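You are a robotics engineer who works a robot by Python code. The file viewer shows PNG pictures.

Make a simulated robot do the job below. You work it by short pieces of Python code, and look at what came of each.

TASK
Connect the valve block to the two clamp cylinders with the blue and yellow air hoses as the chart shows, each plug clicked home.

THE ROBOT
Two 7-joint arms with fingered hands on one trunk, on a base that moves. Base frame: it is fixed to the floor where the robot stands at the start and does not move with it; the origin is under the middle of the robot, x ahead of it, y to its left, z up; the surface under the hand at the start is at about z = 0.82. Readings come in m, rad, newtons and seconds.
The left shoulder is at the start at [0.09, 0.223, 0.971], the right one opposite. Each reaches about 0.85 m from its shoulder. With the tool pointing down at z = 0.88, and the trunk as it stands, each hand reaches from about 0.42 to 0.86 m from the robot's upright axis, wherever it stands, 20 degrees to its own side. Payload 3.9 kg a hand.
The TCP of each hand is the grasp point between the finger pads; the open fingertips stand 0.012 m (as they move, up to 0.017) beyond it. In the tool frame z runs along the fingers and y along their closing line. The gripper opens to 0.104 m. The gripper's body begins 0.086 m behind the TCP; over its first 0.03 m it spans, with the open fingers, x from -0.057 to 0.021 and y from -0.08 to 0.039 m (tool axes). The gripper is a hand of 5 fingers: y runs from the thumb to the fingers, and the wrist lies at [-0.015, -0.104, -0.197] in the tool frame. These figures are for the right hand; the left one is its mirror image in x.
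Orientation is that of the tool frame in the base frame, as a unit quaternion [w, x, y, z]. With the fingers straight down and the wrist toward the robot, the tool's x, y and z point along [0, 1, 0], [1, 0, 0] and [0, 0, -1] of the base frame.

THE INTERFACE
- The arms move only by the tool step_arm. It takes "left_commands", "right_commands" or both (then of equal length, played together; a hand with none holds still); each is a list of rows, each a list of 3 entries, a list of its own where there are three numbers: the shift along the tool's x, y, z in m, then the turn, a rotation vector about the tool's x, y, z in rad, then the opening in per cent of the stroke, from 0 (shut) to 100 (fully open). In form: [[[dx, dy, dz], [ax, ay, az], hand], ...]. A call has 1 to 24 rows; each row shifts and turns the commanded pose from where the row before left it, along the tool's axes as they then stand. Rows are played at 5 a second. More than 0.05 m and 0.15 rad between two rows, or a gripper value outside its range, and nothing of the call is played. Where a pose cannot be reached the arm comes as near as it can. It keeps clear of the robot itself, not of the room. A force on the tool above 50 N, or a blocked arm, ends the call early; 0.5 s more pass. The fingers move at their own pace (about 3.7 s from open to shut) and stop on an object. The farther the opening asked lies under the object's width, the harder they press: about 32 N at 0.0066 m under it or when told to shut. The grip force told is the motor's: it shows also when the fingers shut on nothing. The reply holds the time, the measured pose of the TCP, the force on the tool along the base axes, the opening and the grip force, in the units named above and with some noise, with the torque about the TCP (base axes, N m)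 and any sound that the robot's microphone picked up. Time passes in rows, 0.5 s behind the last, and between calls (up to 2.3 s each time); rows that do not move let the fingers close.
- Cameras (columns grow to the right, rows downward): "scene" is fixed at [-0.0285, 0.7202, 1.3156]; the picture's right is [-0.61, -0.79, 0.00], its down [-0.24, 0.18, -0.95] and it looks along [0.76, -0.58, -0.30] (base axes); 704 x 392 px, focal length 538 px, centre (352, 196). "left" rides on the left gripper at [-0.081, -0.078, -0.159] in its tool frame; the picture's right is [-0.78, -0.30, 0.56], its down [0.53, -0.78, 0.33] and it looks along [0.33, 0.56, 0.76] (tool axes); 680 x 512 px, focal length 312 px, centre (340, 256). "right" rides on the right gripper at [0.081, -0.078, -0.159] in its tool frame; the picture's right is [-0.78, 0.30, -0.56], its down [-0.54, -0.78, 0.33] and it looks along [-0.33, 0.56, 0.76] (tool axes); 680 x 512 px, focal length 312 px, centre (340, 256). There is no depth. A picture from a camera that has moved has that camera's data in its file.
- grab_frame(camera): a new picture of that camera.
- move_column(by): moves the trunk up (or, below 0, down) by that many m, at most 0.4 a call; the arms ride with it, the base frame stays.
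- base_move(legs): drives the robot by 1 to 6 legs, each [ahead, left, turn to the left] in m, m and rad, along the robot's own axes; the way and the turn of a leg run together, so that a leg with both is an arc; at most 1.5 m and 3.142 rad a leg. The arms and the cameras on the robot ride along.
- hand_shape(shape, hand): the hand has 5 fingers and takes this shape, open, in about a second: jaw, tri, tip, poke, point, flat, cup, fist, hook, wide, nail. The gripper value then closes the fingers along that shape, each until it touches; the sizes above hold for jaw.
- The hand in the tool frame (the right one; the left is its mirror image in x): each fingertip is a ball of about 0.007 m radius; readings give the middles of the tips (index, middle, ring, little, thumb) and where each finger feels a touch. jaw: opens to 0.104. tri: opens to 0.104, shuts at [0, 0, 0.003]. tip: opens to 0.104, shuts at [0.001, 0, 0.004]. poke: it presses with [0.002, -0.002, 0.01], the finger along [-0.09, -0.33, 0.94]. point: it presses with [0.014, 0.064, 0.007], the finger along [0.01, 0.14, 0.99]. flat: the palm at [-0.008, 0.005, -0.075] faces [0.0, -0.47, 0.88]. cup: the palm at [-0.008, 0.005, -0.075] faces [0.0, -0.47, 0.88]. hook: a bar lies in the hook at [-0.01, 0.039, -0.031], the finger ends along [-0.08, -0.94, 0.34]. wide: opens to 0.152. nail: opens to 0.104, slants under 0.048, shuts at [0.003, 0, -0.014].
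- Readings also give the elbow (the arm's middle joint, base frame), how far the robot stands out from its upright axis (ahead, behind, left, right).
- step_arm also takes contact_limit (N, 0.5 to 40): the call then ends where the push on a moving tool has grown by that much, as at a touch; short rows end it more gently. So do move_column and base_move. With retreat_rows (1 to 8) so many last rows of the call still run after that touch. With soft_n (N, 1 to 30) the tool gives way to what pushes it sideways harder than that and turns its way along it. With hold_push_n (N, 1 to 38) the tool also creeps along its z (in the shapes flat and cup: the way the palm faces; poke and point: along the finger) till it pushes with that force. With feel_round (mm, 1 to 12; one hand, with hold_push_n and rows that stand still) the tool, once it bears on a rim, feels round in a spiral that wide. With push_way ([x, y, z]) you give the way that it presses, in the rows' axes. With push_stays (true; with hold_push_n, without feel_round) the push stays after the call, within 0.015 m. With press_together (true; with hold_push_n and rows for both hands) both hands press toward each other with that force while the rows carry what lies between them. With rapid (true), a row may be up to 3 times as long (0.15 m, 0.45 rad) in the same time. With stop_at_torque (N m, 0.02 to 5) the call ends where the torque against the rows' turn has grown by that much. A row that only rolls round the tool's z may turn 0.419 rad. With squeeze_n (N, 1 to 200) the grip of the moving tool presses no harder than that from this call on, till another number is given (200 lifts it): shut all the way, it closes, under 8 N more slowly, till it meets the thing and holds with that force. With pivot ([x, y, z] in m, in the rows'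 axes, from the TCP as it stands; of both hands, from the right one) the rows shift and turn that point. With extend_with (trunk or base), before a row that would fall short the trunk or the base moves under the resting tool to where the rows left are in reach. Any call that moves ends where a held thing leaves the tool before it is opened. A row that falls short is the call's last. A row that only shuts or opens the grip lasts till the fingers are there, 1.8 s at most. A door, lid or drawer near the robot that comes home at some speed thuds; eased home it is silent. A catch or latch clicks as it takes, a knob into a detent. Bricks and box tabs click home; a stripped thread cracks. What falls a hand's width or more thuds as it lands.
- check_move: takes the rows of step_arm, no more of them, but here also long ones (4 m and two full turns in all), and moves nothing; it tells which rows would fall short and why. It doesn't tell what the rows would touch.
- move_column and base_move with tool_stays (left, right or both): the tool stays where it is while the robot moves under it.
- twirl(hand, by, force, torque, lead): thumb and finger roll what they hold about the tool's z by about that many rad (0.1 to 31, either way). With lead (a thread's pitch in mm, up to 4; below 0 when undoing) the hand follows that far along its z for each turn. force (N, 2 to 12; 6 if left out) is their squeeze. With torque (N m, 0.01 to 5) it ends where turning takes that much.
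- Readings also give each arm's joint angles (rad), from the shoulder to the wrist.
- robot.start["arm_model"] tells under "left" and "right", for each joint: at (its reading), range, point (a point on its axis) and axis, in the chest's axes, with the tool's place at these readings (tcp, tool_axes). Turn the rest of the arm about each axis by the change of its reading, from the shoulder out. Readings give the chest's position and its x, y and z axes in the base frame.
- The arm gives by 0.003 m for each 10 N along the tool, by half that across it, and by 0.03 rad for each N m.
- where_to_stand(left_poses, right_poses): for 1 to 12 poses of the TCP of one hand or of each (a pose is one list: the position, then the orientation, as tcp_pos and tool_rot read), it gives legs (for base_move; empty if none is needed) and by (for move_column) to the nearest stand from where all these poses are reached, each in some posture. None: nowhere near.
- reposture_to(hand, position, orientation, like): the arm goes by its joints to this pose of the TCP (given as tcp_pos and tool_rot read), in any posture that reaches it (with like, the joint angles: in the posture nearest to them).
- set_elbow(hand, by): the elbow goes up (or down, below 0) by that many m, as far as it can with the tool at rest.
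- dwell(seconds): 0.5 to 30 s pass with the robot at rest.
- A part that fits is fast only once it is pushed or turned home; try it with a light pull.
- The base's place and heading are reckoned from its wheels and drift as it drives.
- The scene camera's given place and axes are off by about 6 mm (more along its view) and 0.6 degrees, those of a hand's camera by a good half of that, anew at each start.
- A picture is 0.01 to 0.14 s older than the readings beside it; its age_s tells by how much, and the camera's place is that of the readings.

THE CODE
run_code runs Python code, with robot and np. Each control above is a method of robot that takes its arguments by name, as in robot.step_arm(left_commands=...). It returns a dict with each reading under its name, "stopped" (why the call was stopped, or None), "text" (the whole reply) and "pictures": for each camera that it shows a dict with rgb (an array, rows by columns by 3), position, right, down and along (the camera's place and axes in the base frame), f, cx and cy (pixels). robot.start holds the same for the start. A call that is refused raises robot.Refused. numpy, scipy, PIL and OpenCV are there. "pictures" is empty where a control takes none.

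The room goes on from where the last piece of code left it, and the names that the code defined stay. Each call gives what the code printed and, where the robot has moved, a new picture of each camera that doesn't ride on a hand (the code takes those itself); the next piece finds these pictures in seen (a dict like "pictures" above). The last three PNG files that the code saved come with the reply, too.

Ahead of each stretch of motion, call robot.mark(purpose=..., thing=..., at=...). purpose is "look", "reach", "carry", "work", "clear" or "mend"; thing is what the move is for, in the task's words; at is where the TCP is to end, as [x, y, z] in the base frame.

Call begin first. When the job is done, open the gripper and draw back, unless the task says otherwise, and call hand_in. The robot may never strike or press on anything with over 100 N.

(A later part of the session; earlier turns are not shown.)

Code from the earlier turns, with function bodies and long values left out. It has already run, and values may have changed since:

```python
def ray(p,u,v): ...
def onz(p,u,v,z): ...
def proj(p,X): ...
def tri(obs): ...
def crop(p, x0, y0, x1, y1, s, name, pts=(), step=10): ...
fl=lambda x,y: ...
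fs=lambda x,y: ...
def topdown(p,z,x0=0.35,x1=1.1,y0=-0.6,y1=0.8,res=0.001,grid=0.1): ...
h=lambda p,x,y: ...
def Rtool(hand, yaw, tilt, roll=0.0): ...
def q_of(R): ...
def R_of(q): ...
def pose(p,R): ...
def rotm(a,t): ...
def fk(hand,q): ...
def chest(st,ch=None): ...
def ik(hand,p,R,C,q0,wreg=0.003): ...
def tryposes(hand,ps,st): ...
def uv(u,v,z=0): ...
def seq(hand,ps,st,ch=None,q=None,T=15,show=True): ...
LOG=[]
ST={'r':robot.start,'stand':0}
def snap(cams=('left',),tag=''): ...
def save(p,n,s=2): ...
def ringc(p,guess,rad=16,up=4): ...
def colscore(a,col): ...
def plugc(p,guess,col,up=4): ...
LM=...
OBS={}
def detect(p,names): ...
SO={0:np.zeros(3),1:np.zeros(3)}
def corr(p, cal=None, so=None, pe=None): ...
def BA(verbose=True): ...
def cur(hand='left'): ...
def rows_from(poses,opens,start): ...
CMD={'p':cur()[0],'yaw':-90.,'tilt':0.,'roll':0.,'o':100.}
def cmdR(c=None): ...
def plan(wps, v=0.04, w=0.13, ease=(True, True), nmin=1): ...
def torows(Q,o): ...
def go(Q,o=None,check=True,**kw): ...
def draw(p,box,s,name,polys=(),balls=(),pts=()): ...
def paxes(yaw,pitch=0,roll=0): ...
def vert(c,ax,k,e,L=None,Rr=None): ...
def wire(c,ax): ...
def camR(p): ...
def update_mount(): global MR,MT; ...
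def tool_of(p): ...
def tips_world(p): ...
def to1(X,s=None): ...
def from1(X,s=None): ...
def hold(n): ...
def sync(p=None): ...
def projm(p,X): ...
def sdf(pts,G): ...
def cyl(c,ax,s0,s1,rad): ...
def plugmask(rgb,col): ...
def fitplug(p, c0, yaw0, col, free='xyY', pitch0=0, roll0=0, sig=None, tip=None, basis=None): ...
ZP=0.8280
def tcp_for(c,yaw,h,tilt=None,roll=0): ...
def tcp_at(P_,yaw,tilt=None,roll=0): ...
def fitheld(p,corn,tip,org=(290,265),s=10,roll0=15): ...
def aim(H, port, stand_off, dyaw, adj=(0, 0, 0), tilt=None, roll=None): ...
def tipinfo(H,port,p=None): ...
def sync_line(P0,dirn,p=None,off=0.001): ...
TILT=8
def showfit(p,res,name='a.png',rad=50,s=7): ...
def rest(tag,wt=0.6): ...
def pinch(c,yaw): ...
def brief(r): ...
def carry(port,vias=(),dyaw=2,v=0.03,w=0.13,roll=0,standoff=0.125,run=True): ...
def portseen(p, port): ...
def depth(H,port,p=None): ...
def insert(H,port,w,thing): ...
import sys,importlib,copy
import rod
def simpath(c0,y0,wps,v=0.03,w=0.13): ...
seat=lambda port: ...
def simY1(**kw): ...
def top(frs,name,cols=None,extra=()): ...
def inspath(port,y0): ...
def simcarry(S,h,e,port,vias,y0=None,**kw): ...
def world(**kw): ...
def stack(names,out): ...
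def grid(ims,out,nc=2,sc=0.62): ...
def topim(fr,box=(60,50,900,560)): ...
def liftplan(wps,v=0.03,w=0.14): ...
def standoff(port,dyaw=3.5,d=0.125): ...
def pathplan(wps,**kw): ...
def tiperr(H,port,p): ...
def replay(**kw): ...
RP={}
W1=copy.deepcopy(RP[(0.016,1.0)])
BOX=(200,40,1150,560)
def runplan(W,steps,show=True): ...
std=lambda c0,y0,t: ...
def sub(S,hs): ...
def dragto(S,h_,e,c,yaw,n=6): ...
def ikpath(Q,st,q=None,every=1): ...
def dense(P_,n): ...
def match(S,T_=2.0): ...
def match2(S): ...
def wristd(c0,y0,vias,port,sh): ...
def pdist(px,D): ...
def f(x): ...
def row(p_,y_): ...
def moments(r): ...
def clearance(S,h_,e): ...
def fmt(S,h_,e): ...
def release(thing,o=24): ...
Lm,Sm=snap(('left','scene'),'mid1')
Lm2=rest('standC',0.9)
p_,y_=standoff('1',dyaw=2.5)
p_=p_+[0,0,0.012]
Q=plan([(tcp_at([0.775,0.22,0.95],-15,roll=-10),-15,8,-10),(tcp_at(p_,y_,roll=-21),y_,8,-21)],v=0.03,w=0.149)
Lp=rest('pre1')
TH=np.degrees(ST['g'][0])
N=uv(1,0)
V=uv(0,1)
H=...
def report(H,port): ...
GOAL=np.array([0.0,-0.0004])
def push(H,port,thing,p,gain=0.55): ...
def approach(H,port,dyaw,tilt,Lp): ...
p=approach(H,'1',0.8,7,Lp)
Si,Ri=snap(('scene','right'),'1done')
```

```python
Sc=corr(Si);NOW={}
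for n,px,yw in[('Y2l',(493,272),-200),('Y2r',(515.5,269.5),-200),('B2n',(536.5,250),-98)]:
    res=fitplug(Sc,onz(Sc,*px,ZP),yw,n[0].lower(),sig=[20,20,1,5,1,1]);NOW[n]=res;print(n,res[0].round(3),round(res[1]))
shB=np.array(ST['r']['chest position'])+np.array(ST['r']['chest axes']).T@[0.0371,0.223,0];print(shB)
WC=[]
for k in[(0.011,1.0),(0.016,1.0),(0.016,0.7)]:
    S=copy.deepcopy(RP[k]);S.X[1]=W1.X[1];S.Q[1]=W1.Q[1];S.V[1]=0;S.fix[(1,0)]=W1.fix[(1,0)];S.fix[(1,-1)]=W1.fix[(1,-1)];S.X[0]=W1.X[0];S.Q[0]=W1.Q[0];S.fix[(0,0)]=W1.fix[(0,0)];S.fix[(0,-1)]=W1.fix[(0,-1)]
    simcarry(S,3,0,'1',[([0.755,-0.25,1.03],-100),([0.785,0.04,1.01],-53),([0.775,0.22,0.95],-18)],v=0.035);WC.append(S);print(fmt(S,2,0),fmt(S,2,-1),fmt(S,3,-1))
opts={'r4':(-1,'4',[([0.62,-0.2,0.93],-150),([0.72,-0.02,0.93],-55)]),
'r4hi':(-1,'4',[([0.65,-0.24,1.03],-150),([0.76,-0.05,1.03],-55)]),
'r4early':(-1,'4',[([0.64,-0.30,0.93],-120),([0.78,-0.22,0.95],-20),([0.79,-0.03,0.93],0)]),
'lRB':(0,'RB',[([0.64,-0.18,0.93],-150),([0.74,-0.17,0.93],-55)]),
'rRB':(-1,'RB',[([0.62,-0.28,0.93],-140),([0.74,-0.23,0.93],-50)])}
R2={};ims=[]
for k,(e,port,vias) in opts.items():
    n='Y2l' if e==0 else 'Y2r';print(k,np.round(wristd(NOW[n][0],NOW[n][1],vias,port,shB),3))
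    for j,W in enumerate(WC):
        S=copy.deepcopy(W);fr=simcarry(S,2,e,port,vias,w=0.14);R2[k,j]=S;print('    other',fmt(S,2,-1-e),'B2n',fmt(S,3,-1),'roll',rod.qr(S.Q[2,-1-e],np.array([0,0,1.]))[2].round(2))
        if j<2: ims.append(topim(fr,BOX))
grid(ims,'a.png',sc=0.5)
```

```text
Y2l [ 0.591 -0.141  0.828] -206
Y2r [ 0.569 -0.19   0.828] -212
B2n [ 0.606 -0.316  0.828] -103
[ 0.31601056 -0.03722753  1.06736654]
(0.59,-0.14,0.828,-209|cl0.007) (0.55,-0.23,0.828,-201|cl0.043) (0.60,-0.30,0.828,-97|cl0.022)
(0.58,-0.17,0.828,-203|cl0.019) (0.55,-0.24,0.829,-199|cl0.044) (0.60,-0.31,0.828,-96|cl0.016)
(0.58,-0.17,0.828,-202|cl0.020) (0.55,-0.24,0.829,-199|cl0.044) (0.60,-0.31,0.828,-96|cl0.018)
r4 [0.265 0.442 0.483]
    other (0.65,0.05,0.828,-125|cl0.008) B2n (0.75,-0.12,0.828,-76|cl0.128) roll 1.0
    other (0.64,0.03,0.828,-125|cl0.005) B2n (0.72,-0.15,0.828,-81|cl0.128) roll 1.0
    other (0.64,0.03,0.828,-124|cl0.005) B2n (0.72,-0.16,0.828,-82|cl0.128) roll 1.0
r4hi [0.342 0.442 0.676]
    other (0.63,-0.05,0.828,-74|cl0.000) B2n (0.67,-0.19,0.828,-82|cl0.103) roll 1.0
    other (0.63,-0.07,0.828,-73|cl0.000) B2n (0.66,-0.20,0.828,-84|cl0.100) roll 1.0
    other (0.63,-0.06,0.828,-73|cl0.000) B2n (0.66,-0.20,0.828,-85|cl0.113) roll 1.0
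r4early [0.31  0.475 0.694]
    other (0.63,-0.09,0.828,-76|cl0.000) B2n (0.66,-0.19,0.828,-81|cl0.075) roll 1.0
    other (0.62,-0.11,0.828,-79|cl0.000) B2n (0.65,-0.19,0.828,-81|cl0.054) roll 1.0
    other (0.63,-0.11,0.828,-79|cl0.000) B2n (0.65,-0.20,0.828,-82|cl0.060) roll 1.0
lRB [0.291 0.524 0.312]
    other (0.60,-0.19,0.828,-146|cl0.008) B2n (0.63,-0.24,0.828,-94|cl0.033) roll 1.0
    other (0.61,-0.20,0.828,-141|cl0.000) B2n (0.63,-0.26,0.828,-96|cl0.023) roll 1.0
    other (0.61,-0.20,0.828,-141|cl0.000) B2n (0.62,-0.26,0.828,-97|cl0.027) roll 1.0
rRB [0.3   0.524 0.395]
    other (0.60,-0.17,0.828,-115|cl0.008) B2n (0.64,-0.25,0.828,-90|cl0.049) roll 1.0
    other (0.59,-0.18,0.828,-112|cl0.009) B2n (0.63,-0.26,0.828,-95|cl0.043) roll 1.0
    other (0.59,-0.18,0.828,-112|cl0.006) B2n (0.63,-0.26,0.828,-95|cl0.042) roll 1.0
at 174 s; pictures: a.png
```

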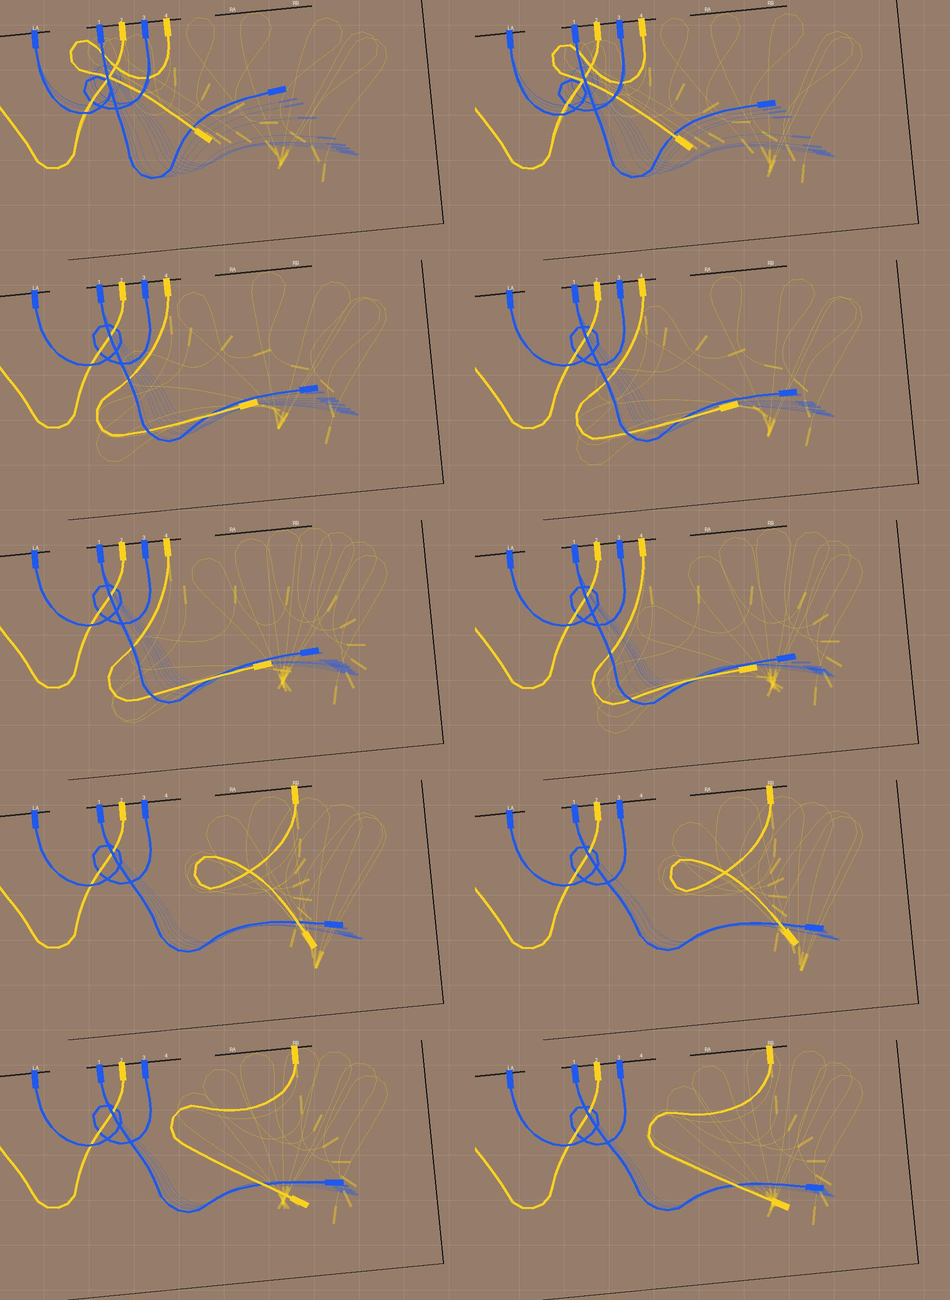

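```python
c=0.65*NOW['Y2l'][0]+0.35*NOW['Y2r'][0]
r=release('blue hose plug in valve port 1')
robot.mark(purpose='reach',thing='plug of the second yellow hose',at=[float(v) for v in tcp_for(c,-206,0.007)])
y0=CMD['yaw'];up=-cmdR()[:,2]
Q=plan([(CMD['p']-N*0.007+up*0.024,y0-2,7,-19),(CMD['p']-N*0.05+[0,-0.02,0.065],y0-22,8,-12),(tcp_at([0.74,0.04,0.96],-92),-92,8,0),(tcp_for(c,-170,0.10)-paxes(-170)[0]*0.025,-170,TILT,0)],v=0.042,w=0.149);print(len(Q))
r=go(Q,[24]*3+[27]*(len(Q)-3))
La,Sa=snap(('left','scene'),'overY2')
for n in NOW:
    res=fitplug(corr(La),NOW[n][0],NOW[n][1],n[0].lower());print(n,res);NOW[n]=res
draw(corr(La),(100,40,600,512),2,'a.png',polys=sum([wire(v[0],paxes(v[1])) for v in NOW.values()],[]))
```

```text
t 175.4 tcp [0.8748, 0.2653, 0.864] m-c [-2.7  0.5 -1.1] [-0.2  0.5  0.3] F [-1.1, 0.2, 0.4] w 0.0251 grip 0.0 idx [-0.0025, 0.0204, -0.0142] th [-0.0017, -0.0214, -0.0148] q [2.073, 1.316, -2.042, 0.841, 1.436, -1.457, 1.688] el [0.5375, 0.2001, 1.0897] chest [0.1834, -0.2226, 1.073]
    left_touch: [-, [0.0048, 0.0014, -0.0255], -, -, -]
23
t 180.4 tcp [0.6109, -0.1585, 0.9074] m-c [ 0.8 -1.8  2.1] [-0.1  0.   0.2] F [-1.1, -0.4, 0.4] w 0.027 grip 0.0 idx [-0.0021, 0.0206, -0.013] th [-0.003, -0.0221, -0.0146] q [2.276, 1.438, -2.04, 2.204, 1.948, -0.99, -0.218] el [0.5034, 0.2261, 1.0915] chest [0.1841, -0.223, 1.0724]
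Y2l (array([ 0.59026953, -0.14129957,  0.828     ]), np.float64(-207.089061793135), np.float64(0.0), np.float64(0.0), 0.08662329186175452, np.float64(-0.14068805392238104))
Y2r (array([ 0.56991604, -0.1902921 ,  0.828     ]), np.float64(-214.18265648577648), np.float64(0.0), np.float64(0.0), 0.11718629909250544, np.float64(-0.11763019920528137))
B2n (array([ 0.60895757, -0.31650041,  0.828     ]), np.float64(-105.36256108576906), np.float64(0.0), np.float64(0.0), 0.10505377901894236, np.float64(0.43048278895294495))
at 180 s; pictures: scene, a.png
```

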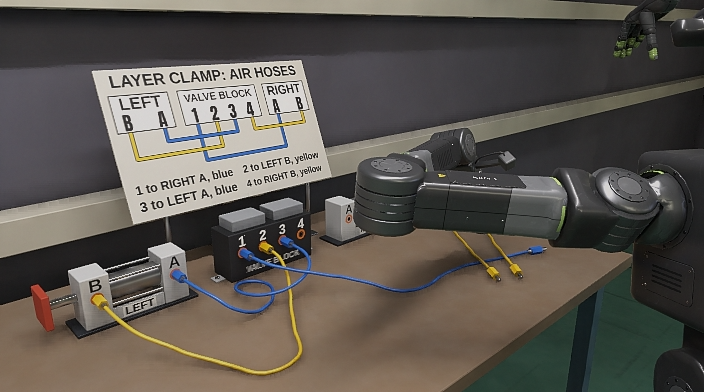

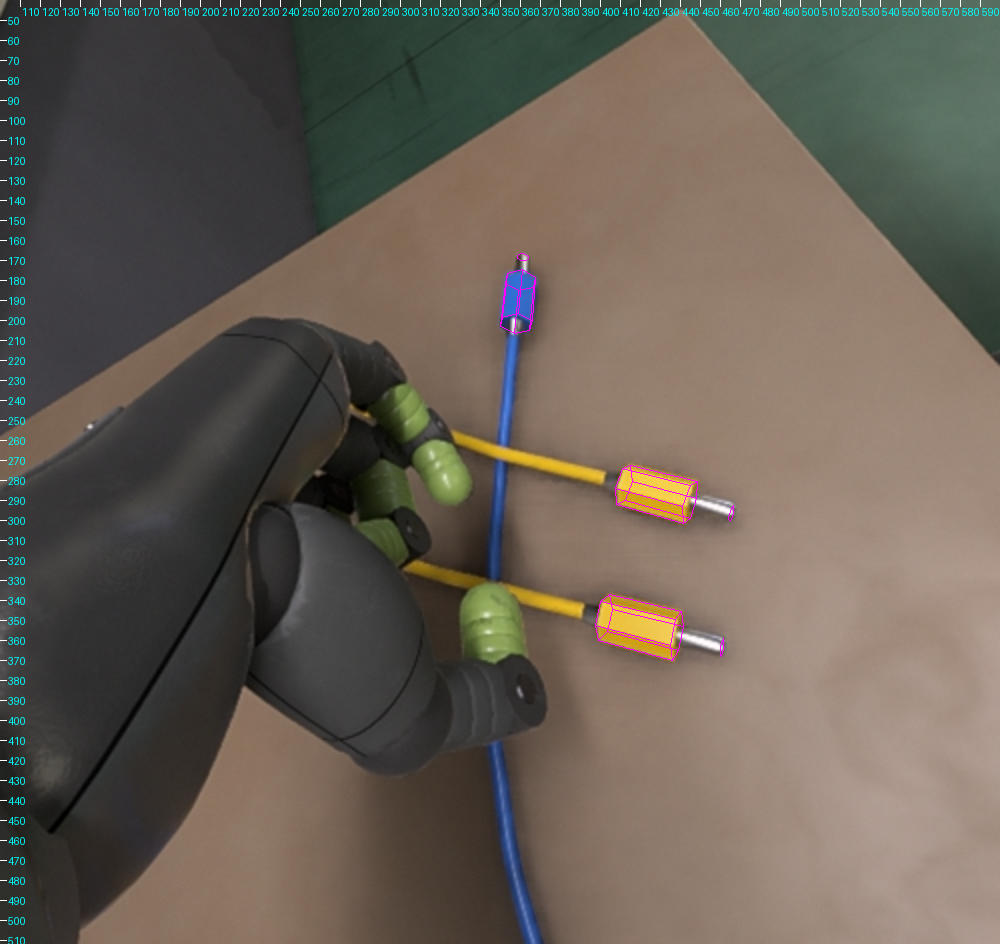

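```python
WD=[]
for W in WC:
    S=copy.deepcopy(W)
    for h_,e,n in[(2,0,'Y2l'),(2,-1,'Y2r'),(3,-1,'B2n')]:
        c0,y0=S.pose(h_,e);dy=(NOW[n][1]-y0+180)%360-180
        S.carry(h_,e,np.array([np.r_[c0+(NOW[n][0]-c0)*t,dy*t] for t in(.25,.5,.75,1)]),settle=0.1)
    for k in[(2,0),(2,-1),(3,-1)]: S.fix.pop(k)
    S.run(0.4);WD.append(S);print(fmt(S,2,0),fmt(S,2,-1),fmt(S,3,-1))
opts={'a':[([0.65,-0.16,0.93],-150),([0.75,-0.17,0.93],-55)],
'b':[([0.66,-0.13,1.0],-150),([0.77,-0.14,1.0],-55)],
'c':[([0.62,-0.22,0.93],-150),([0.73,-0.24,0.93],-55)]}
ims=[]
for k,vias in opts.items():
    print(k,np.round(wristd(NOW['Y2l'][0],NOW['Y2l'][1],vias,'RB',shB),3))
    for j,W in enumerate(WD):
        S=copy.deepcopy(W);fr=simcarry(S,2,0,'RB',vias,w=0.14);s_='    other '+fmt(S,2,-1)+' B2n '+fmt(S,3,-1)
        if j==0: ims.append(topim(fr,BOX))
        fr=simcarry(S,2,-1,'4',[([0.69,-0.14,0.93],-105),([0.76,0.02,0.93],-35)],w=0.14);print(s_,'then B2n',fmt(S,3,-1),'minx',S.X[2,:,0].min().round(2))
        if j==0: ims.append(topim(fr,BOX))
grid(ims,'a.png',sc=0.5)
```

```text
(0.59,-0.14,0.828,-206|cl0.018) (0.57,-0.19,0.828,-213|cl0.022) (0.61,-0.30,0.828,-98|cl0.043)
(0.59,-0.14,0.828,-207|cl0.016) (0.57,-0.19,0.828,-214|cl0.020) (0.61,-0.30,0.828,-98|cl0.042)
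(0.59,-0.14,0.828,-207|cl0.017) (0.57,-0.19,0.828,-215|cl0.020) (0.61,-0.30,0.828,-98|cl0.042)
a [0.301 0.524 0.304]
    other (0.60,-0.18,0.828,-147|cl0.010) B2n (0.64,-0.25,0.828,-93|cl0.046) then B2n (0.65,-0.23,0.828,-89|cl0.128) minx 0.81
    other (0.61,-0.18,0.828,-143|cl0.003) B2n (0.64,-0.26,0.828,-94|cl0.044) then B2n (0.65,-0.23,0.828,-89|cl0.128) minx 0.78
    other (0.60,-0.18,0.828,-147|cl0.010) B2n (0.64,-0.26,0.828,-95|cl0.054) then B2n (0.65,-0.24,0.828,-90|cl0.128) minx 0.78
b [0.33  0.524 0.426]
    other (0.59,-0.17,0.828,-153|cl0.024) B2n (0.64,-0.24,0.828,-93|cl0.062) then B2n (0.65,-0.22,0.828,-89|cl0.128) minx 0.81
    other (0.60,-0.18,0.828,-147|cl0.009) B2n (0.63,-0.25,0.828,-94|cl0.052) then B2n (0.65,-0.23,0.828,-90|cl0.128) minx 0.78
    other (0.58,-0.16,0.828,-153|cl0.030) B2n (0.63,-0.26,0.828,-94|cl0.077) then B2n (0.64,-0.24,0.828,-91|cl0.128) minx 0.78
c [0.286 0.524 0.373]
    other (0.58,-0.18,0.828,-151|cl0.034) B2n (0.64,-0.25,0.828,-92|cl0.055) then B2n (0.65,-0.22,0.828,-89|cl0.128) minx 0.81
    other (0.58,-0.18,0.828,-150|cl0.034) B2n (0.63,-0.26,0.828,-93|cl0.064) then B2n (0.65,-0.23,0.828,-89|cl0.128) minx 0.78
    other (0.58,-0.18,0.828,-150|cl0.033) B2n (0.63,-0.26,0.828,-94|cl0.065) then B2n (0.65,-0.24,0.828,-90|cl0.128) minx 0.78
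at 180 s; pictures: a.png
```

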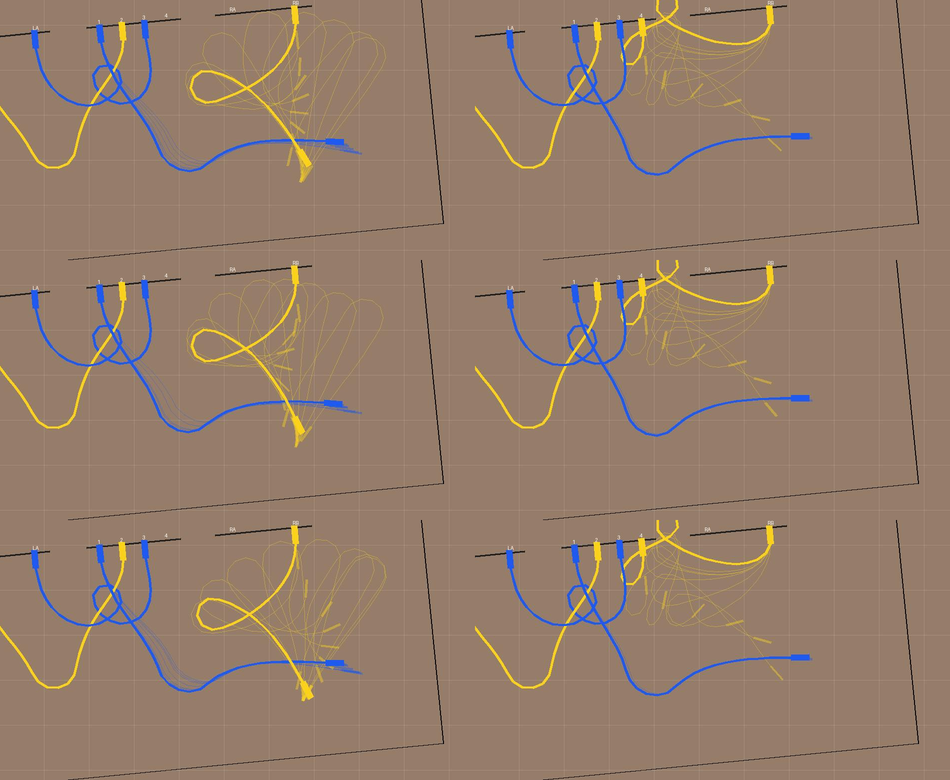

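```python
plans={'r4low':[(-1,'4',[([0.64,-0.17,0.93],-150),([0.74,-0.01,0.93],-55)]),(0,'RB',lambda c0,y0:[(np.r_[c0[0]+0.05,c0[1]*0.5-0.09,0.93],y0*0.55)])],
'r4late':[(-1,'4',[([0.66,-0.14,0.95],-185),([0.76,0.03,0.96],-95)]),(0,'RB',lambda c0,y0:[(np.r_[c0[0]+0.07,c0[1]*0.5-0.1,0.93],y0*0.6)])],
'r4back':[(-1,'4',[([0.58,-0.30,0.92],-140),([0.69,-0.24,0.93],-50),([0.75,-0.03,0.93],-5)]),(0,'RB',lambda c0,y0:[(np.r_[c0[0]+0.09,c0[1]*0.5-0.1,0.93],y0*0.6)])],
'l4':[(0,'4',[([0.65,-0.08,0.93],-160),([0.74,0.05,0.93],-60)]),(-1,'RB',lambda c0,y0:[(np.r_[c0[0]+0.09,c0[1]*0.5-0.1,0.93],y0*0.6)])],
'rRB':[(-1,'RB',[([0.62,-0.26,0.93],-145),([0.74,-0.22,0.93],-50)]),(0,'4',lambda c0,y0:[([0.70,-0.12,0.93],-85),([0.76,0.02,0.93],-30)])]}
ims=[]
for k,((e,port,vias),(e2,port2,v2)) in plans.items():
    n='Y2l' if e==0 else 'Y2r';print(k,np.round(wristd(NOW[n][0],NOW[n][1],vias,port,shB),3))
    for j,W in enumerate(WD):
        S=copy.deepcopy(W);fr=simcarry(S,2,e,port,vias,w=0.14);s_='    other '+fmt(S,2,e2)
        if j==0: ims.append(topim(fr,BOX))
        c0,y0=S.pose(2,e2);y0=(y0+270)%360-270;wd=wristd(c0,y0,v2(c0,y0),port2,shB)[0]
        fr=simcarry(S,2,e2,port2,v2(c0,y0),w=0.14);print(s_,'wd %.2f then B2n'%wd,fmt(S,3,-1),'minx',S.X[2,:,0].min().round(2))
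        if j==0: ims.append(topim(fr,BOX))
grid(ims,'a.png',sc=0.5)
```

```text
r4low [0.287 0.442 0.464]
    other (0.67,0.04,0.828,-123|cl0.007) wd 0.29 then B2n (0.78,-0.10,0.828,-50|cl0.003) minx 0.6
    other (0.65,0.04,0.828,-124|cl0.006) wd 0.26 then B2n (0.75,-0.13,0.828,-57|cl0.000) minx 0.6
    other (0.65,0.03,0.828,-122|cl0.005) wd 0.26 then B2n (0.76,-0.14,0.828,-59|cl0.000) minx 0.6
r4late [0.361 0.442 0.488]
    other (0.67,0.05,0.828,-124|cl0.009) wd 0.30 then B2n (0.78,-0.10,0.828,-50|cl0.000) minx 0.6
    other (0.65,0.04,0.828,-124|cl0.007) wd 0.28 then B2n (0.75,-0.13,0.828,-58|cl0.000) minx 0.6
    other (0.65,0.04,0.828,-121|cl0.008) wd 0.29 then B2n (0.77,-0.13,0.828,-55|cl0.000) minx 0.6
r4back [0.271 0.442 0.656]
    other (0.63,-0.07,0.828,-73|cl0.000) wd 0.20 then B2n (0.66,-0.19,0.828,-65|cl0.068) minx 0.61
    other (0.61,-0.09,0.828,-77|cl0.000) wd 0.19 then B2n (0.66,-0.20,0.828,-82|cl0.080) minx 0.6
    other (0.62,-0.08,0.828,-77|cl0.000) wd 0.20 then B2n (0.66,-0.21,0.828,-82|cl0.087) minx 0.6
l4 [0.313 0.442 0.392]
    other (0.64,-0.03,0.828,-131|cl0.001) wd 0.28 then B2n (0.70,-0.17,0.828,-63|cl0.084) minx 0.64
    other (0.63,-0.02,0.828,-134|cl0.004) wd 0.28 then B2n (0.69,-0.19,0.828,-72|cl0.107) minx 0.64
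    other (0.62,-0.02,0.828,-134|cl0.003) wd 0.27 then B2n (0.68,-0.20,0.828,-74|cl0.114) minx 0.64
rRB [0.296 0.524 0.371]
    other (0.59,-0.15,0.828,-120|cl0.021) wd 0.21 then B2n (0.66,-0.23,0.828,-88|cl0.128) minx 0.74
    other (0.59,-0.16,0.828,-119|cl0.022) wd 0.21 then B2n (0.65,-0.23,0.828,-89|cl0.128) minx 0.72
    other (0.59,-0.16,0.828,-119|cl0.020) wd 0.21 then B2n (0.65,-0.24,0.828,-90|cl0.128) minx 0.72
at 180 s; pictures: a.png
```

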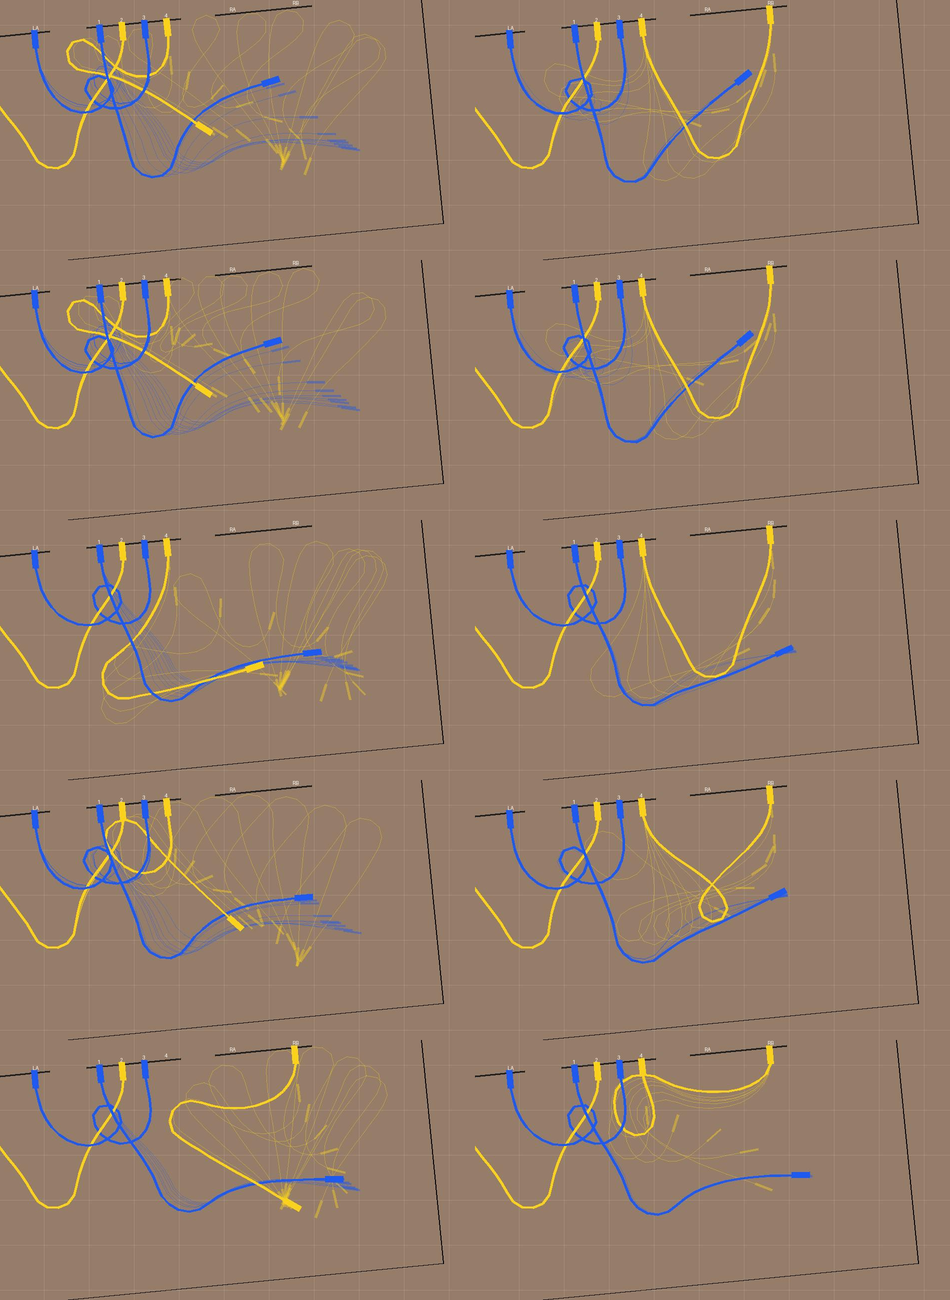

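```python
cands=[[([0.65,-0.08,1.0],-160),([0.75,0.04,1.0],-60)],
[([0.66,-0.12,1.06],-150),([0.77,0.0,1.06],-55)],
[([0.62,-0.02,0.92],-185),([0.67,0.10,0.92],-95)],
[([0.64,-0.16,0.93],-150),([0.74,-0.08,0.93],-55)],
[([0.62,-0.22,0.93],-150),([0.73,-0.15,0.93],-55)],
[([0.68,-0.10,0.95],-190),([0.78,0.04,0.96],-100)],
[([0.63,-0.06,0.88],-170),([0.72,0.05,0.89],-70)],
[([0.62,-0.03,1.0],-195),([0.68,0.13,1.0],-110)]]
for vias in cands:
    o=[]
    for W in WD:
        S=copy.deepcopy(W);fr=simcarry(S,2,0,'4',vias,w=0.14);o.append(fmt(S,2,-1)+' z%.2f'%S.X[2,8:,2].max())
    print(vias,np.round(wristd(NOW['Y2l'][0],NOW['Y2l'][1],vias,'4',shB),2),'\n    ',o)
```

```text
[([0.65, -0.08, 1.0], -160), ([0.75, 0.04, 1.0], -60)] [0.34 0.44 0.5 ] 
     ['(0.63,-0.03,0.828,-131|cl0.000) z0.83', '(0.62,-0.02,0.828,-134|cl0.001) z0.83', '(0.62,-0.03,0.828,-132|cl0.002) z0.83']
[([0.66, -0.12, 1.06], -150), ([0.77, 0.0, 1.06], -55)] [0.36 0.44 0.62] 
     ['(0.63,-0.05,0.828,-109|cl0.000) z0.83', '(0.62,-0.03,0.828,-115|cl0.000) z0.83', '(0.61,-0.05,0.828,-131|cl0.000) z0.83']
[([0.62, -0.02, 0.92], -185), ([0.67, 0.1, 0.92], -95)] [0.3  0.44 0.42] 
     ['(0.63,-0.02,0.828,-135|cl0.002) z0.83', '(0.62,-0.01,0.828,-136|cl0.003) z0.83', '(0.62,-0.01,0.828,-136|cl0.002) z0.83']
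[([0.64, -0.16, 0.93], -150), ([0.74, -0.08, 0.93], -55)] [0.29 0.44 0.45] 
     ['(0.63,-0.05,0.828,-126|cl0.000) z0.83', '(0.63,-0.05,0.828,-103|cl0.000) z0.84', '(0.63,-0.05,0.828,-127|cl0.000) z0.83']
[([0.62, -0.22, 0.93], -150), ([0.73, -0.15, 0.93], -55)] [0.28 0.44 0.55] 
     ['(0.63,-0.03,0.828,-113|cl0.000) z0.83', '(0.63,-0.04,0.828,-111|cl0.000) z0.83', '(0.63,-0.04,0.828,-111|cl0.000) z0.83']
[([0.68, -0.1, 0.95], -190), ([0.78, 0.04, 0.96], -100)] [0.36 0.44 0.45] 
     ['(0.64,-0.02,0.828,-131|cl0.002) z0.83', '(0.63,-0.01,0.828,-134|cl0.004) z0.83', '(0.63,-0.02,0.828,-133|cl0.003) z0.83']
[([0.63, -0.06, 0.88], -170), ([0.72, 0.05, 0.89], -70)] [0.3  0.44 0.35] 
     ['(0.64,-0.02,0.828,-132|cl0.002) z0.83', '(0.63,-0.01,0.828,-135|cl0.004) z0.83', '(0.63,-0.01,0.828,-134|cl0.004) z0.83']
[([0.62, -0.03, 1.0], -195), ([0.68, 0.13, 1.0], -110)] [0.34 0.44 0.55] 
     ['(0.62,-0.02,0.828,-135|cl0.002) z0.83', '(0.62,-0.01,0.828,-136|cl0.004) z0.83', '(0.62,-0.01,0.828,-135|cl0.003) z0.83']
at 180 s; pictures: none, as the robot has not moved
```

```python
def pinch(c,yaw,o=28,side=0.):
    ys=yaw-np.degrees(SO[ST['stand']][2]);c2=np.array(c)+paxes(yaw)[1]*side
    r=go(plan([(tcp_for(c2,ys,0.030),ys,TILT,0),(tcp_for(c2,ys,0.0098),ys,TILT,0)],v=0.018),o)
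    r=go(hold(4),o,hold_push_n=3)
    if cur()[0][2]>0.8155:
        p=snap(('left',),'high');print('TIPS HIGH');draw(corr(p),(250,220,430,420),5,'a.png');return p
    r=go(hold(2),0,hold_push_n=3,squeeze_n=5)
    p=snap(('left',),'shut');CMD['p'][2]=(cur()[0][2]+tool_of(p)[0][2])/2-0.0012
    draw(corr(p),(280,255,410,365),7,'a.png',balls=[(t,0.007) for t in tips_world(p)[[0,4]]],polys=wire(c,paxes(yaw)))
    return p
La=rest('overY2l',0.7)
res=fitplug(corr(La),NOW['Y2l'][0],NOW['Y2l'][1],'y');print(res[:2])
c,yaw=res[:2]
robot.mark(purpose='reach',thing='plug of the second yellow hose',at=[float(v) for v in tcp_for(c,yaw,0.007)])
Ln=pinch(c,yaw,o=24,side=-0.0005)
```

```text
cam-cmd mm [ 1.8 -2.   2.5]
(array([ 0.59026766, -0.14129764,  0.828     ]), np.float64(-207.08591172600254))
t 182.7 tcp [0.5932, -0.1457, 0.8163] m-c [0.7 0.8 1.2] [-0.2  0.7  0.4] F [0.8, -0.3, 0.5] w 0.0261 grip 0.0 idx [-0.0022, 0.0206, -0.0129] th [-0.0019, -0.0216, -0.0149] q [2.032, 1.271, -2.129, 2.021, 2.213, -1.038, -1.089] el [0.5498, 0.1903, 1.0908] chest [0.1844, -0.2231, 1.072]
t 183.9 tcp [0.5937, -0.1478, 0.813] m-c [ 1.2 -1.3 -2.1] [-0.2  0.3  0.4] F [-0.1, 0.4, 3.6] w 0.0263 grip 0.1 idx [-0.0022, 0.0206, -0.0129] th [-0.0019, -0.0216, -0.0149] q [2.023, 1.269, -2.128, 2.019, 2.208, -1.031, -1.091] el [0.5491, 0.1866, 1.0912] chest [0.184, -0.2231, 1.072]
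    left_touch: [[-0.0015, 0.0189, -0.0072], -, -, -, [0.0016, -0.0226, -0.0084]]
t 185.4 tcp [0.5934, -0.148, 0.8126] m-c [ 0.9 -1.5 -2.5] [-0.3  0.6  0.4] F [0.2, 0.2, 1.8] w 0.0138 grip 3.9 idx [-0.0035, 0.0132, -0.0142] th [-0.0031, -0.0159, -0.0154] q [2.021, 1.269, -2.128, 2.019, 2.21, -1.031, -1.093] el [0.5491, 0.1866, 1.0912] chest [0.1842, -0.2233, 1.072]
    left_touch: [[-0.0034, 0.0083, -0.0143], -, -, -, [-0.0012, -0.0129, -0.0119]]
at 185 s; pictures: scene, a.png
```

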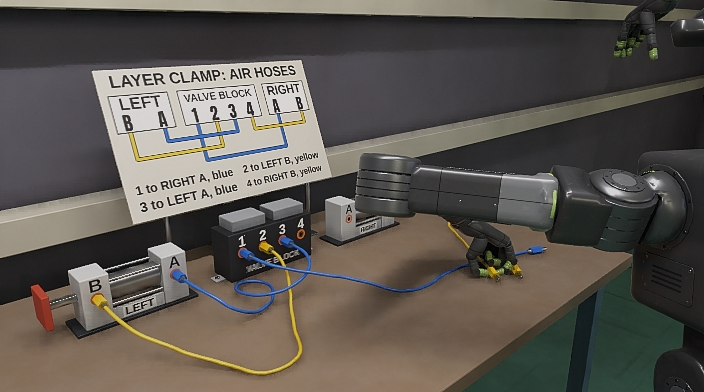

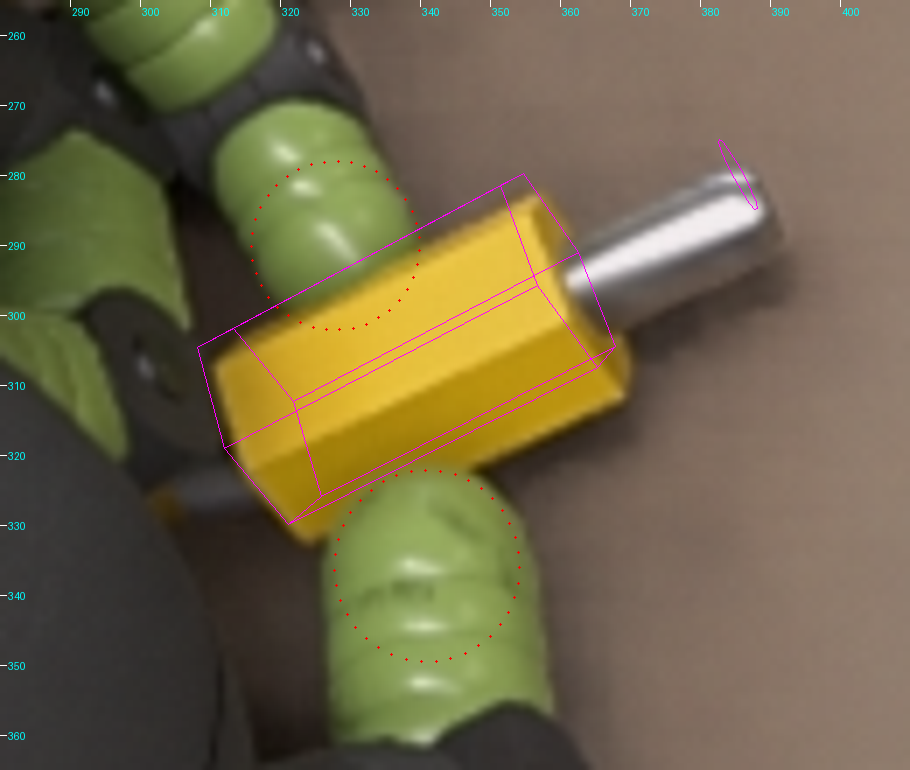

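```python
robot.mark(purpose='carry',thing='yellow hose plug to valve port 4',at=[float(v) for v in tcp_at(LM['4']-N*0.04,TH)])
Q=liftplan([([0.66,-0.09,0.93],-175),([0.752,0.05,0.93],-76)],w=0.149);print(len(Q))
r=go(Q,0,squeeze_n=15);assert not r['stopped']
Lm,Sm=snap(('left','scene'),'mid4');crop(Sm,200,190,640,392,2,'c.png',step=50)
p_,y_=standoff('4',dyaw=4.5)
r=go(plan([(tcp_at([0.77,0.10,0.91],-25,roll=3),-25,8,3),(tcp_at(p_+[0,0,0.004],y_,roll=5),y_,8,5)],v=0.03,w=0.149),0)
Lp,Sp=snap(('left','scene'),'pre4');save(Lp,'a.png',1)
draw(corr(Lp),(290,265,400,345),10,'b.png')
```

```text
22
t 190.3 tcp [0.7504, 0.0484, 0.9123] m-c [-1.   2.  -2.5] [-0.5  0.4  0.5] F [0.6, -0.8, -0.5] w 0.0116 grip 6.9 idx [-0.0035, 0.0132, -0.0142] th [-0.003, -0.0142, -0.0158] q [2.286, 1.766, -1.913, 2.128, 1.094, -1.388, 1.121] el [0.4229, 0.2674, 1.0375] chest [0.1843, -0.2213, 1.0711]
    left_touch: [[-0.0029, 0.009, -0.0155], -, -, -, [-0.0036, -0.0084, -0.0151]]
t 193.1 tcp [0.7823, 0.1151, 0.8694] m-c [-1.5  2.6 -3.2] [-0.3  0.6  0.2] F [0.9, -0.2, 0.6] w 0.0118 grip 6.5 idx [-0.0035, 0.0132, -0.0142] th [-0.003, -0.0142, -0.0158] q [2.07, 1.293, -2.033, 1.693, 1.136, -1.983, 2.531] el [0.542, 0.1953, 1.094] chest [0.185, -0.2228, 1.0722]
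    left_touch: [[-0.0037, 0.0082, -0.0153], -, -, -, [-0.0025, -0.009, -0.0146]]
at 193 s; pictures: scene, c.png, a.png, b.png
```

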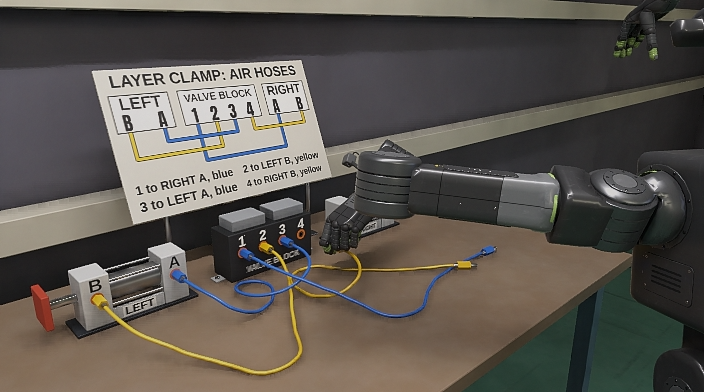

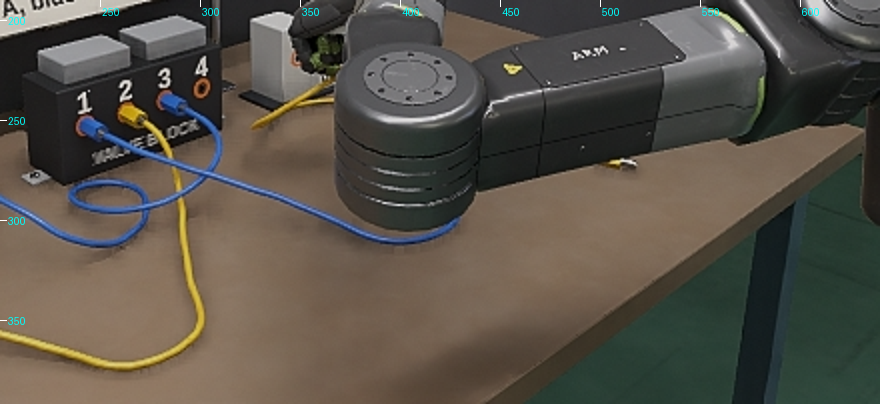

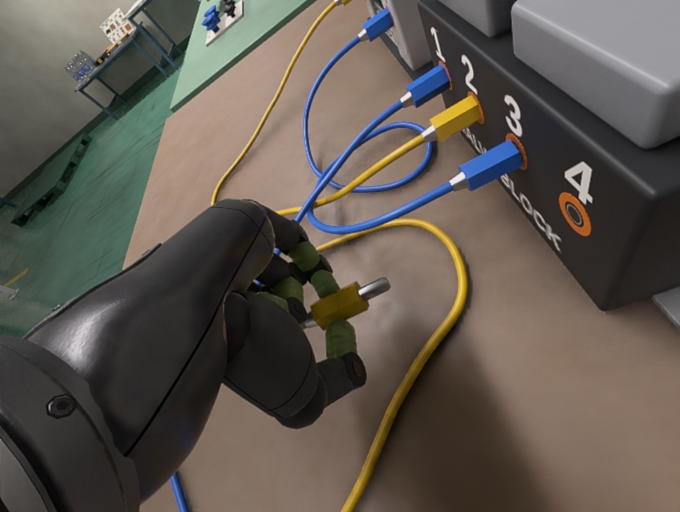

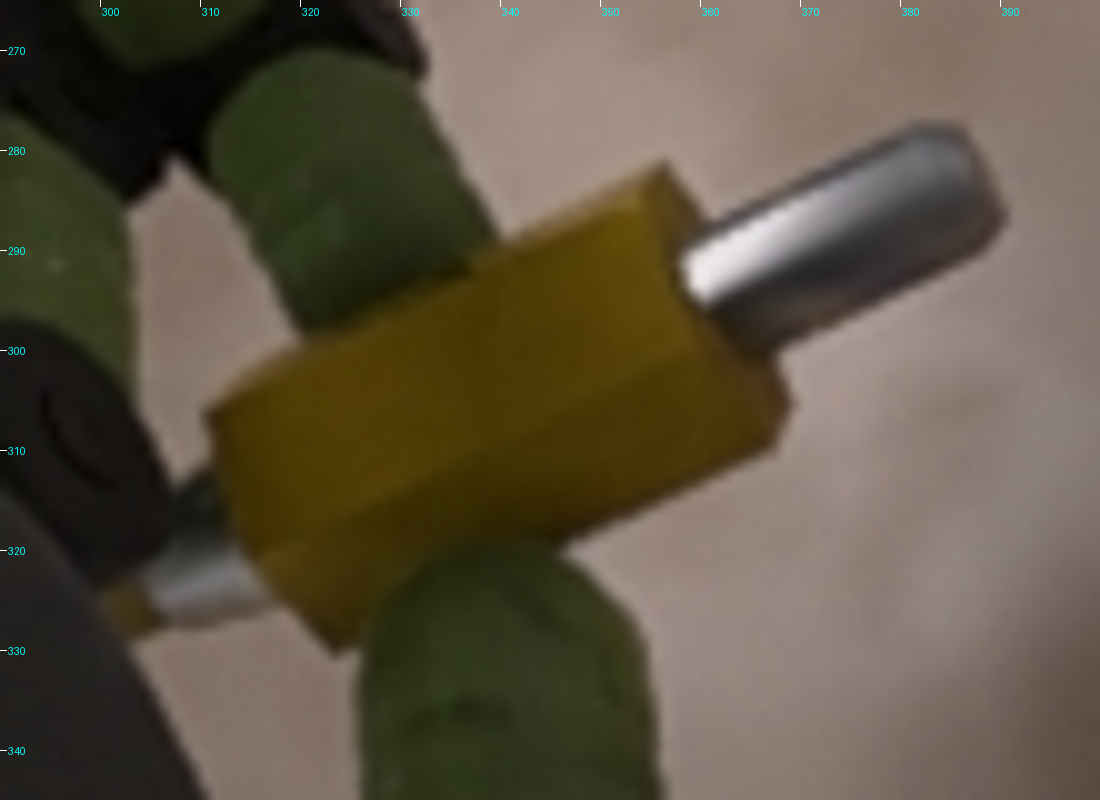

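```python
r=go(hold(2),0,squeeze_n=16)
Lp=snap(('left',),'pre4')
draw(corr(Lp),(290,265,400,345),10,'b.png')
```

```text
t 194.2 tcp [0.7823, 0.1156, 0.8703] m-c [-1.5  3.1 -2.3] [-0.3  0.5  0.6] F [0.2, 1.0, -0.7] w 0.0118 grip 7.2 idx [-0.0035, 0.0132, -0.0142] th [-0.003, -0.0142, -0.0158] q [2.07, 1.293, -2.032, 1.691, 1.141, -1.986, 2.534] el [0.542, 0.1953, 1.094] chest [0.1849, -0.2227, 1.0723]
    left_touch: [[-0.0032, 0.0087, -0.0142], -, -, -, [-0.0034, -0.0088, -0.0146]]
at 194 s; pictures: scene, b.png
```

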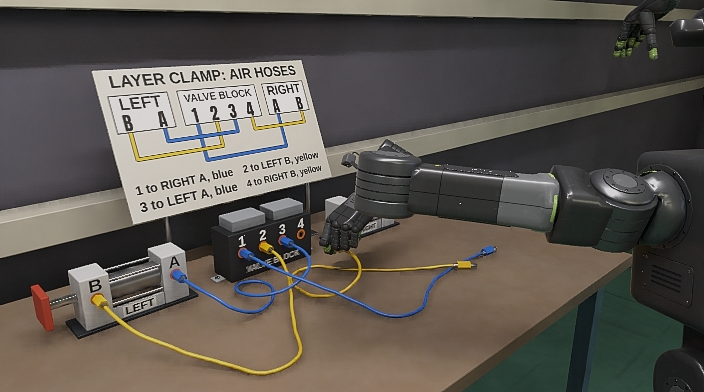

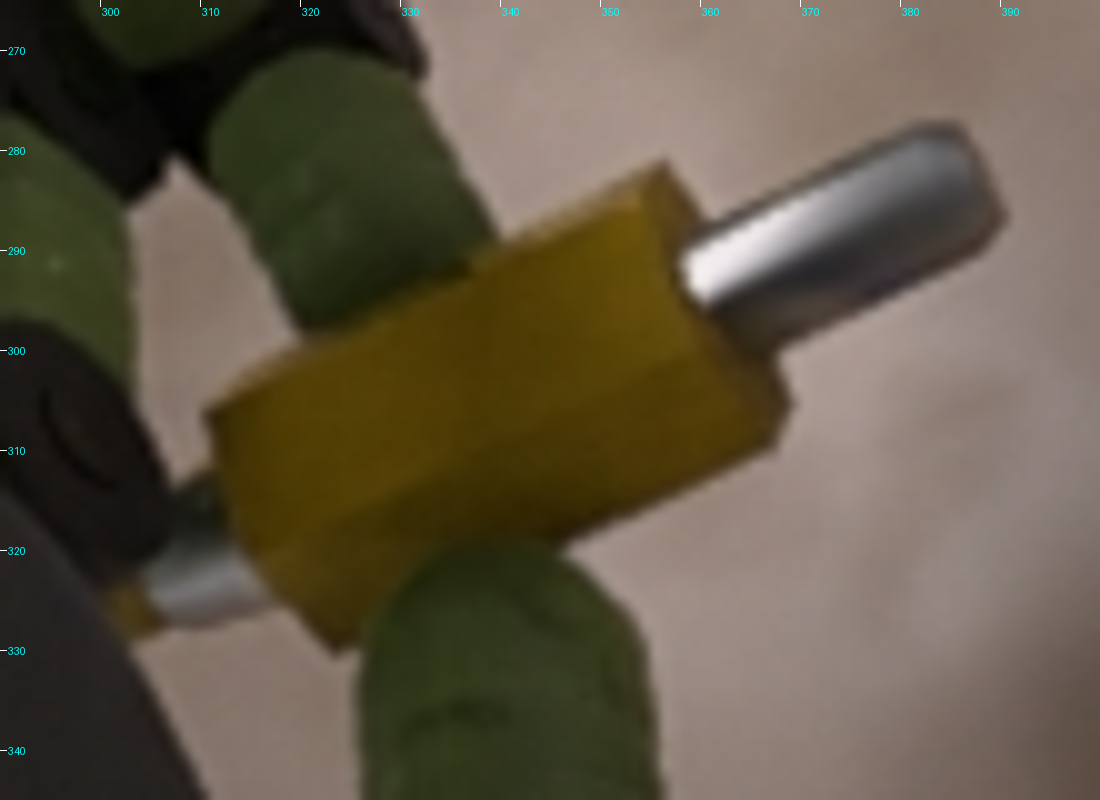

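```python
Lp=rest('pre4');update_mount();detect(corr(Lp),['4']);BA(False)
TH=np.degrees(ST['g'][0]);N=uv(1,0);V=uv(0,1)
H=fitheld(Lp,[(0,1,665,158),(1,1,645,192),(2,1,690,345),(3,1,776,449),(4,1,793,402),(0,-1,238,378),(1,-1,201,412),(2,-1,243,565),(3,-1,337,660)],(972,165),roll0=10)
portseen(Lp,'4');report(H,'4')
```

```text
cam-cmd mm [-1.8  1.  -3. ]
108 left {'4': [-2.4, 2.8]}
left [ 1.   0.2  5.   7.  -3.2  1. ] [0.8 0.8 1.1 1.9 2.  2.3]
right [-1.7  1.   5.6 -3.8 -5.3  3.5] [2.  1.7 1.5 3.1 3.  2.6]
scene [  8.   -0.6 -11.3   3.7   5.3   2.1] [3.6 3.  2.1 2.8 3.4 2.4]
stands {1: array([0., 0., 0.]), 0: array([ 1.1, -0.1,  1.9]), 2: array([0.7, 3.2, 2.8]), 3: array([1.7, 1.6, 5.3])} yaw 5.51 [0.9179 0.8796 0.8285] [3.2 0.8 1.1 0.8]
rms 0.21 {}
pose err max [0.0006 0.0008 0.0005 0.0013 0.0015 0.0013]
centre(tool mm), dyaw, pitch, roll [ -7.8  -0.2 -14.5  -0.8  -0.8  10.2] sd [0.4 0.4 0.7 0.7 1.2 1.2] tip tool [-37.3  -0.9 -10.3] res 1.8
seen-fit mm [-0.7 -0.3 -0.4]
tip->port u,v,z [ 0.0914 -0.0043 -0.0049] plug yaw - cmd yaw -0.8885006342646715 pitch -0.8418230471323654
at 194 s; pictures: none, as the robot has not moved
```

```python
p=approach(H,'4',-1.5,8,Lp)
Rs=rotm([0,0,1],-SO[ST['stand']][2]);Ns=Rs@N;Vs=Rs@V;ori=(CMD['yaw'],CMD['tilt'],CMD['roll']);Yt=cmdR()[:,1]
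e=tiperr(H,'4',p);print('tip err',(e*1e3).round(1))
P0=CMD['p']-Ns*e[0]+0.55*(Vs*(GOAL[0]-e[1])+np.array([0,0,GOAL[1]-e[2]]));ST['P0']=P0
robot.mark(purpose='work',thing='yellow hose plug into valve port 4',at=[float(v) for v in P0+Ns*0.015])
r=go(np.array([np.r_[P0+Ns*d,ori] for d in [-0.003,-0.0012,0.0006,0.0025,0.0045,0.0065,0.0085,0.0105,0.012]]),0,contact_limit=7)
p=snap(('left',),'ins4');tipinfo(H,'4',p)
if r['stopped']: sync_line(P0,Ns,p,0.0)
draw(corr(p),(290,265,400,345),6,'b.png')
```

```text
seen-fit mm [-0.7 -0.3 -0.4]
t 196.1 tcp [0.8664, 0.1216, 0.8639] m-c [-1.9  3.4 -1.5] [-0.5  0.4  0.5] F [-0.1, 0.8, -0.1] w 0.0113 grip 7.3 idx [-0.0028, 0.012, -0.0138] th [-0.0043, -0.0145, -0.0149] q [2.005, 1.103, -2.061, 1.299, 1.138, -1.789, 2.321] el [0.5792, 0.1479, 1.1043] chest [0.184, -0.2214, 1.0715]
    left_touch: [[-0.0039, 0.008, -0.0146], -, -, -, [-0.0029, -0.0091, -0.0146]]
tip err [-5.8  2.4 -0.5]
t 198.7 tcp [0.8839, 0.1217, 0.8636] m-c [-2.2  3.2 -1.9] [-0.5  0.3  0.6] F [-5.5, 0.7, -1.3] w 0.0107 grip 16.2 idx [-0.0028, 0.012, -0.0138] th [-0.0012, -0.0143, -0.0155] q [1.977, 1.056, -2.049, 1.197, 1.143, -1.759, 2.278] el [0.5899, 0.1327, 1.1014] chest [0.1845, -0.2229, 1.0699]
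    left_touch: [[-0.0037, 0.0085, -0.0156], -, -, -, [-0.0015, -0.0085, -0.0151]]
TIP rel. port (in, left, up) mm [10.6  1.2 -1.1] force [-5.4  1.2 -1.3]
at 199 s; pictures: scene, b.png
```

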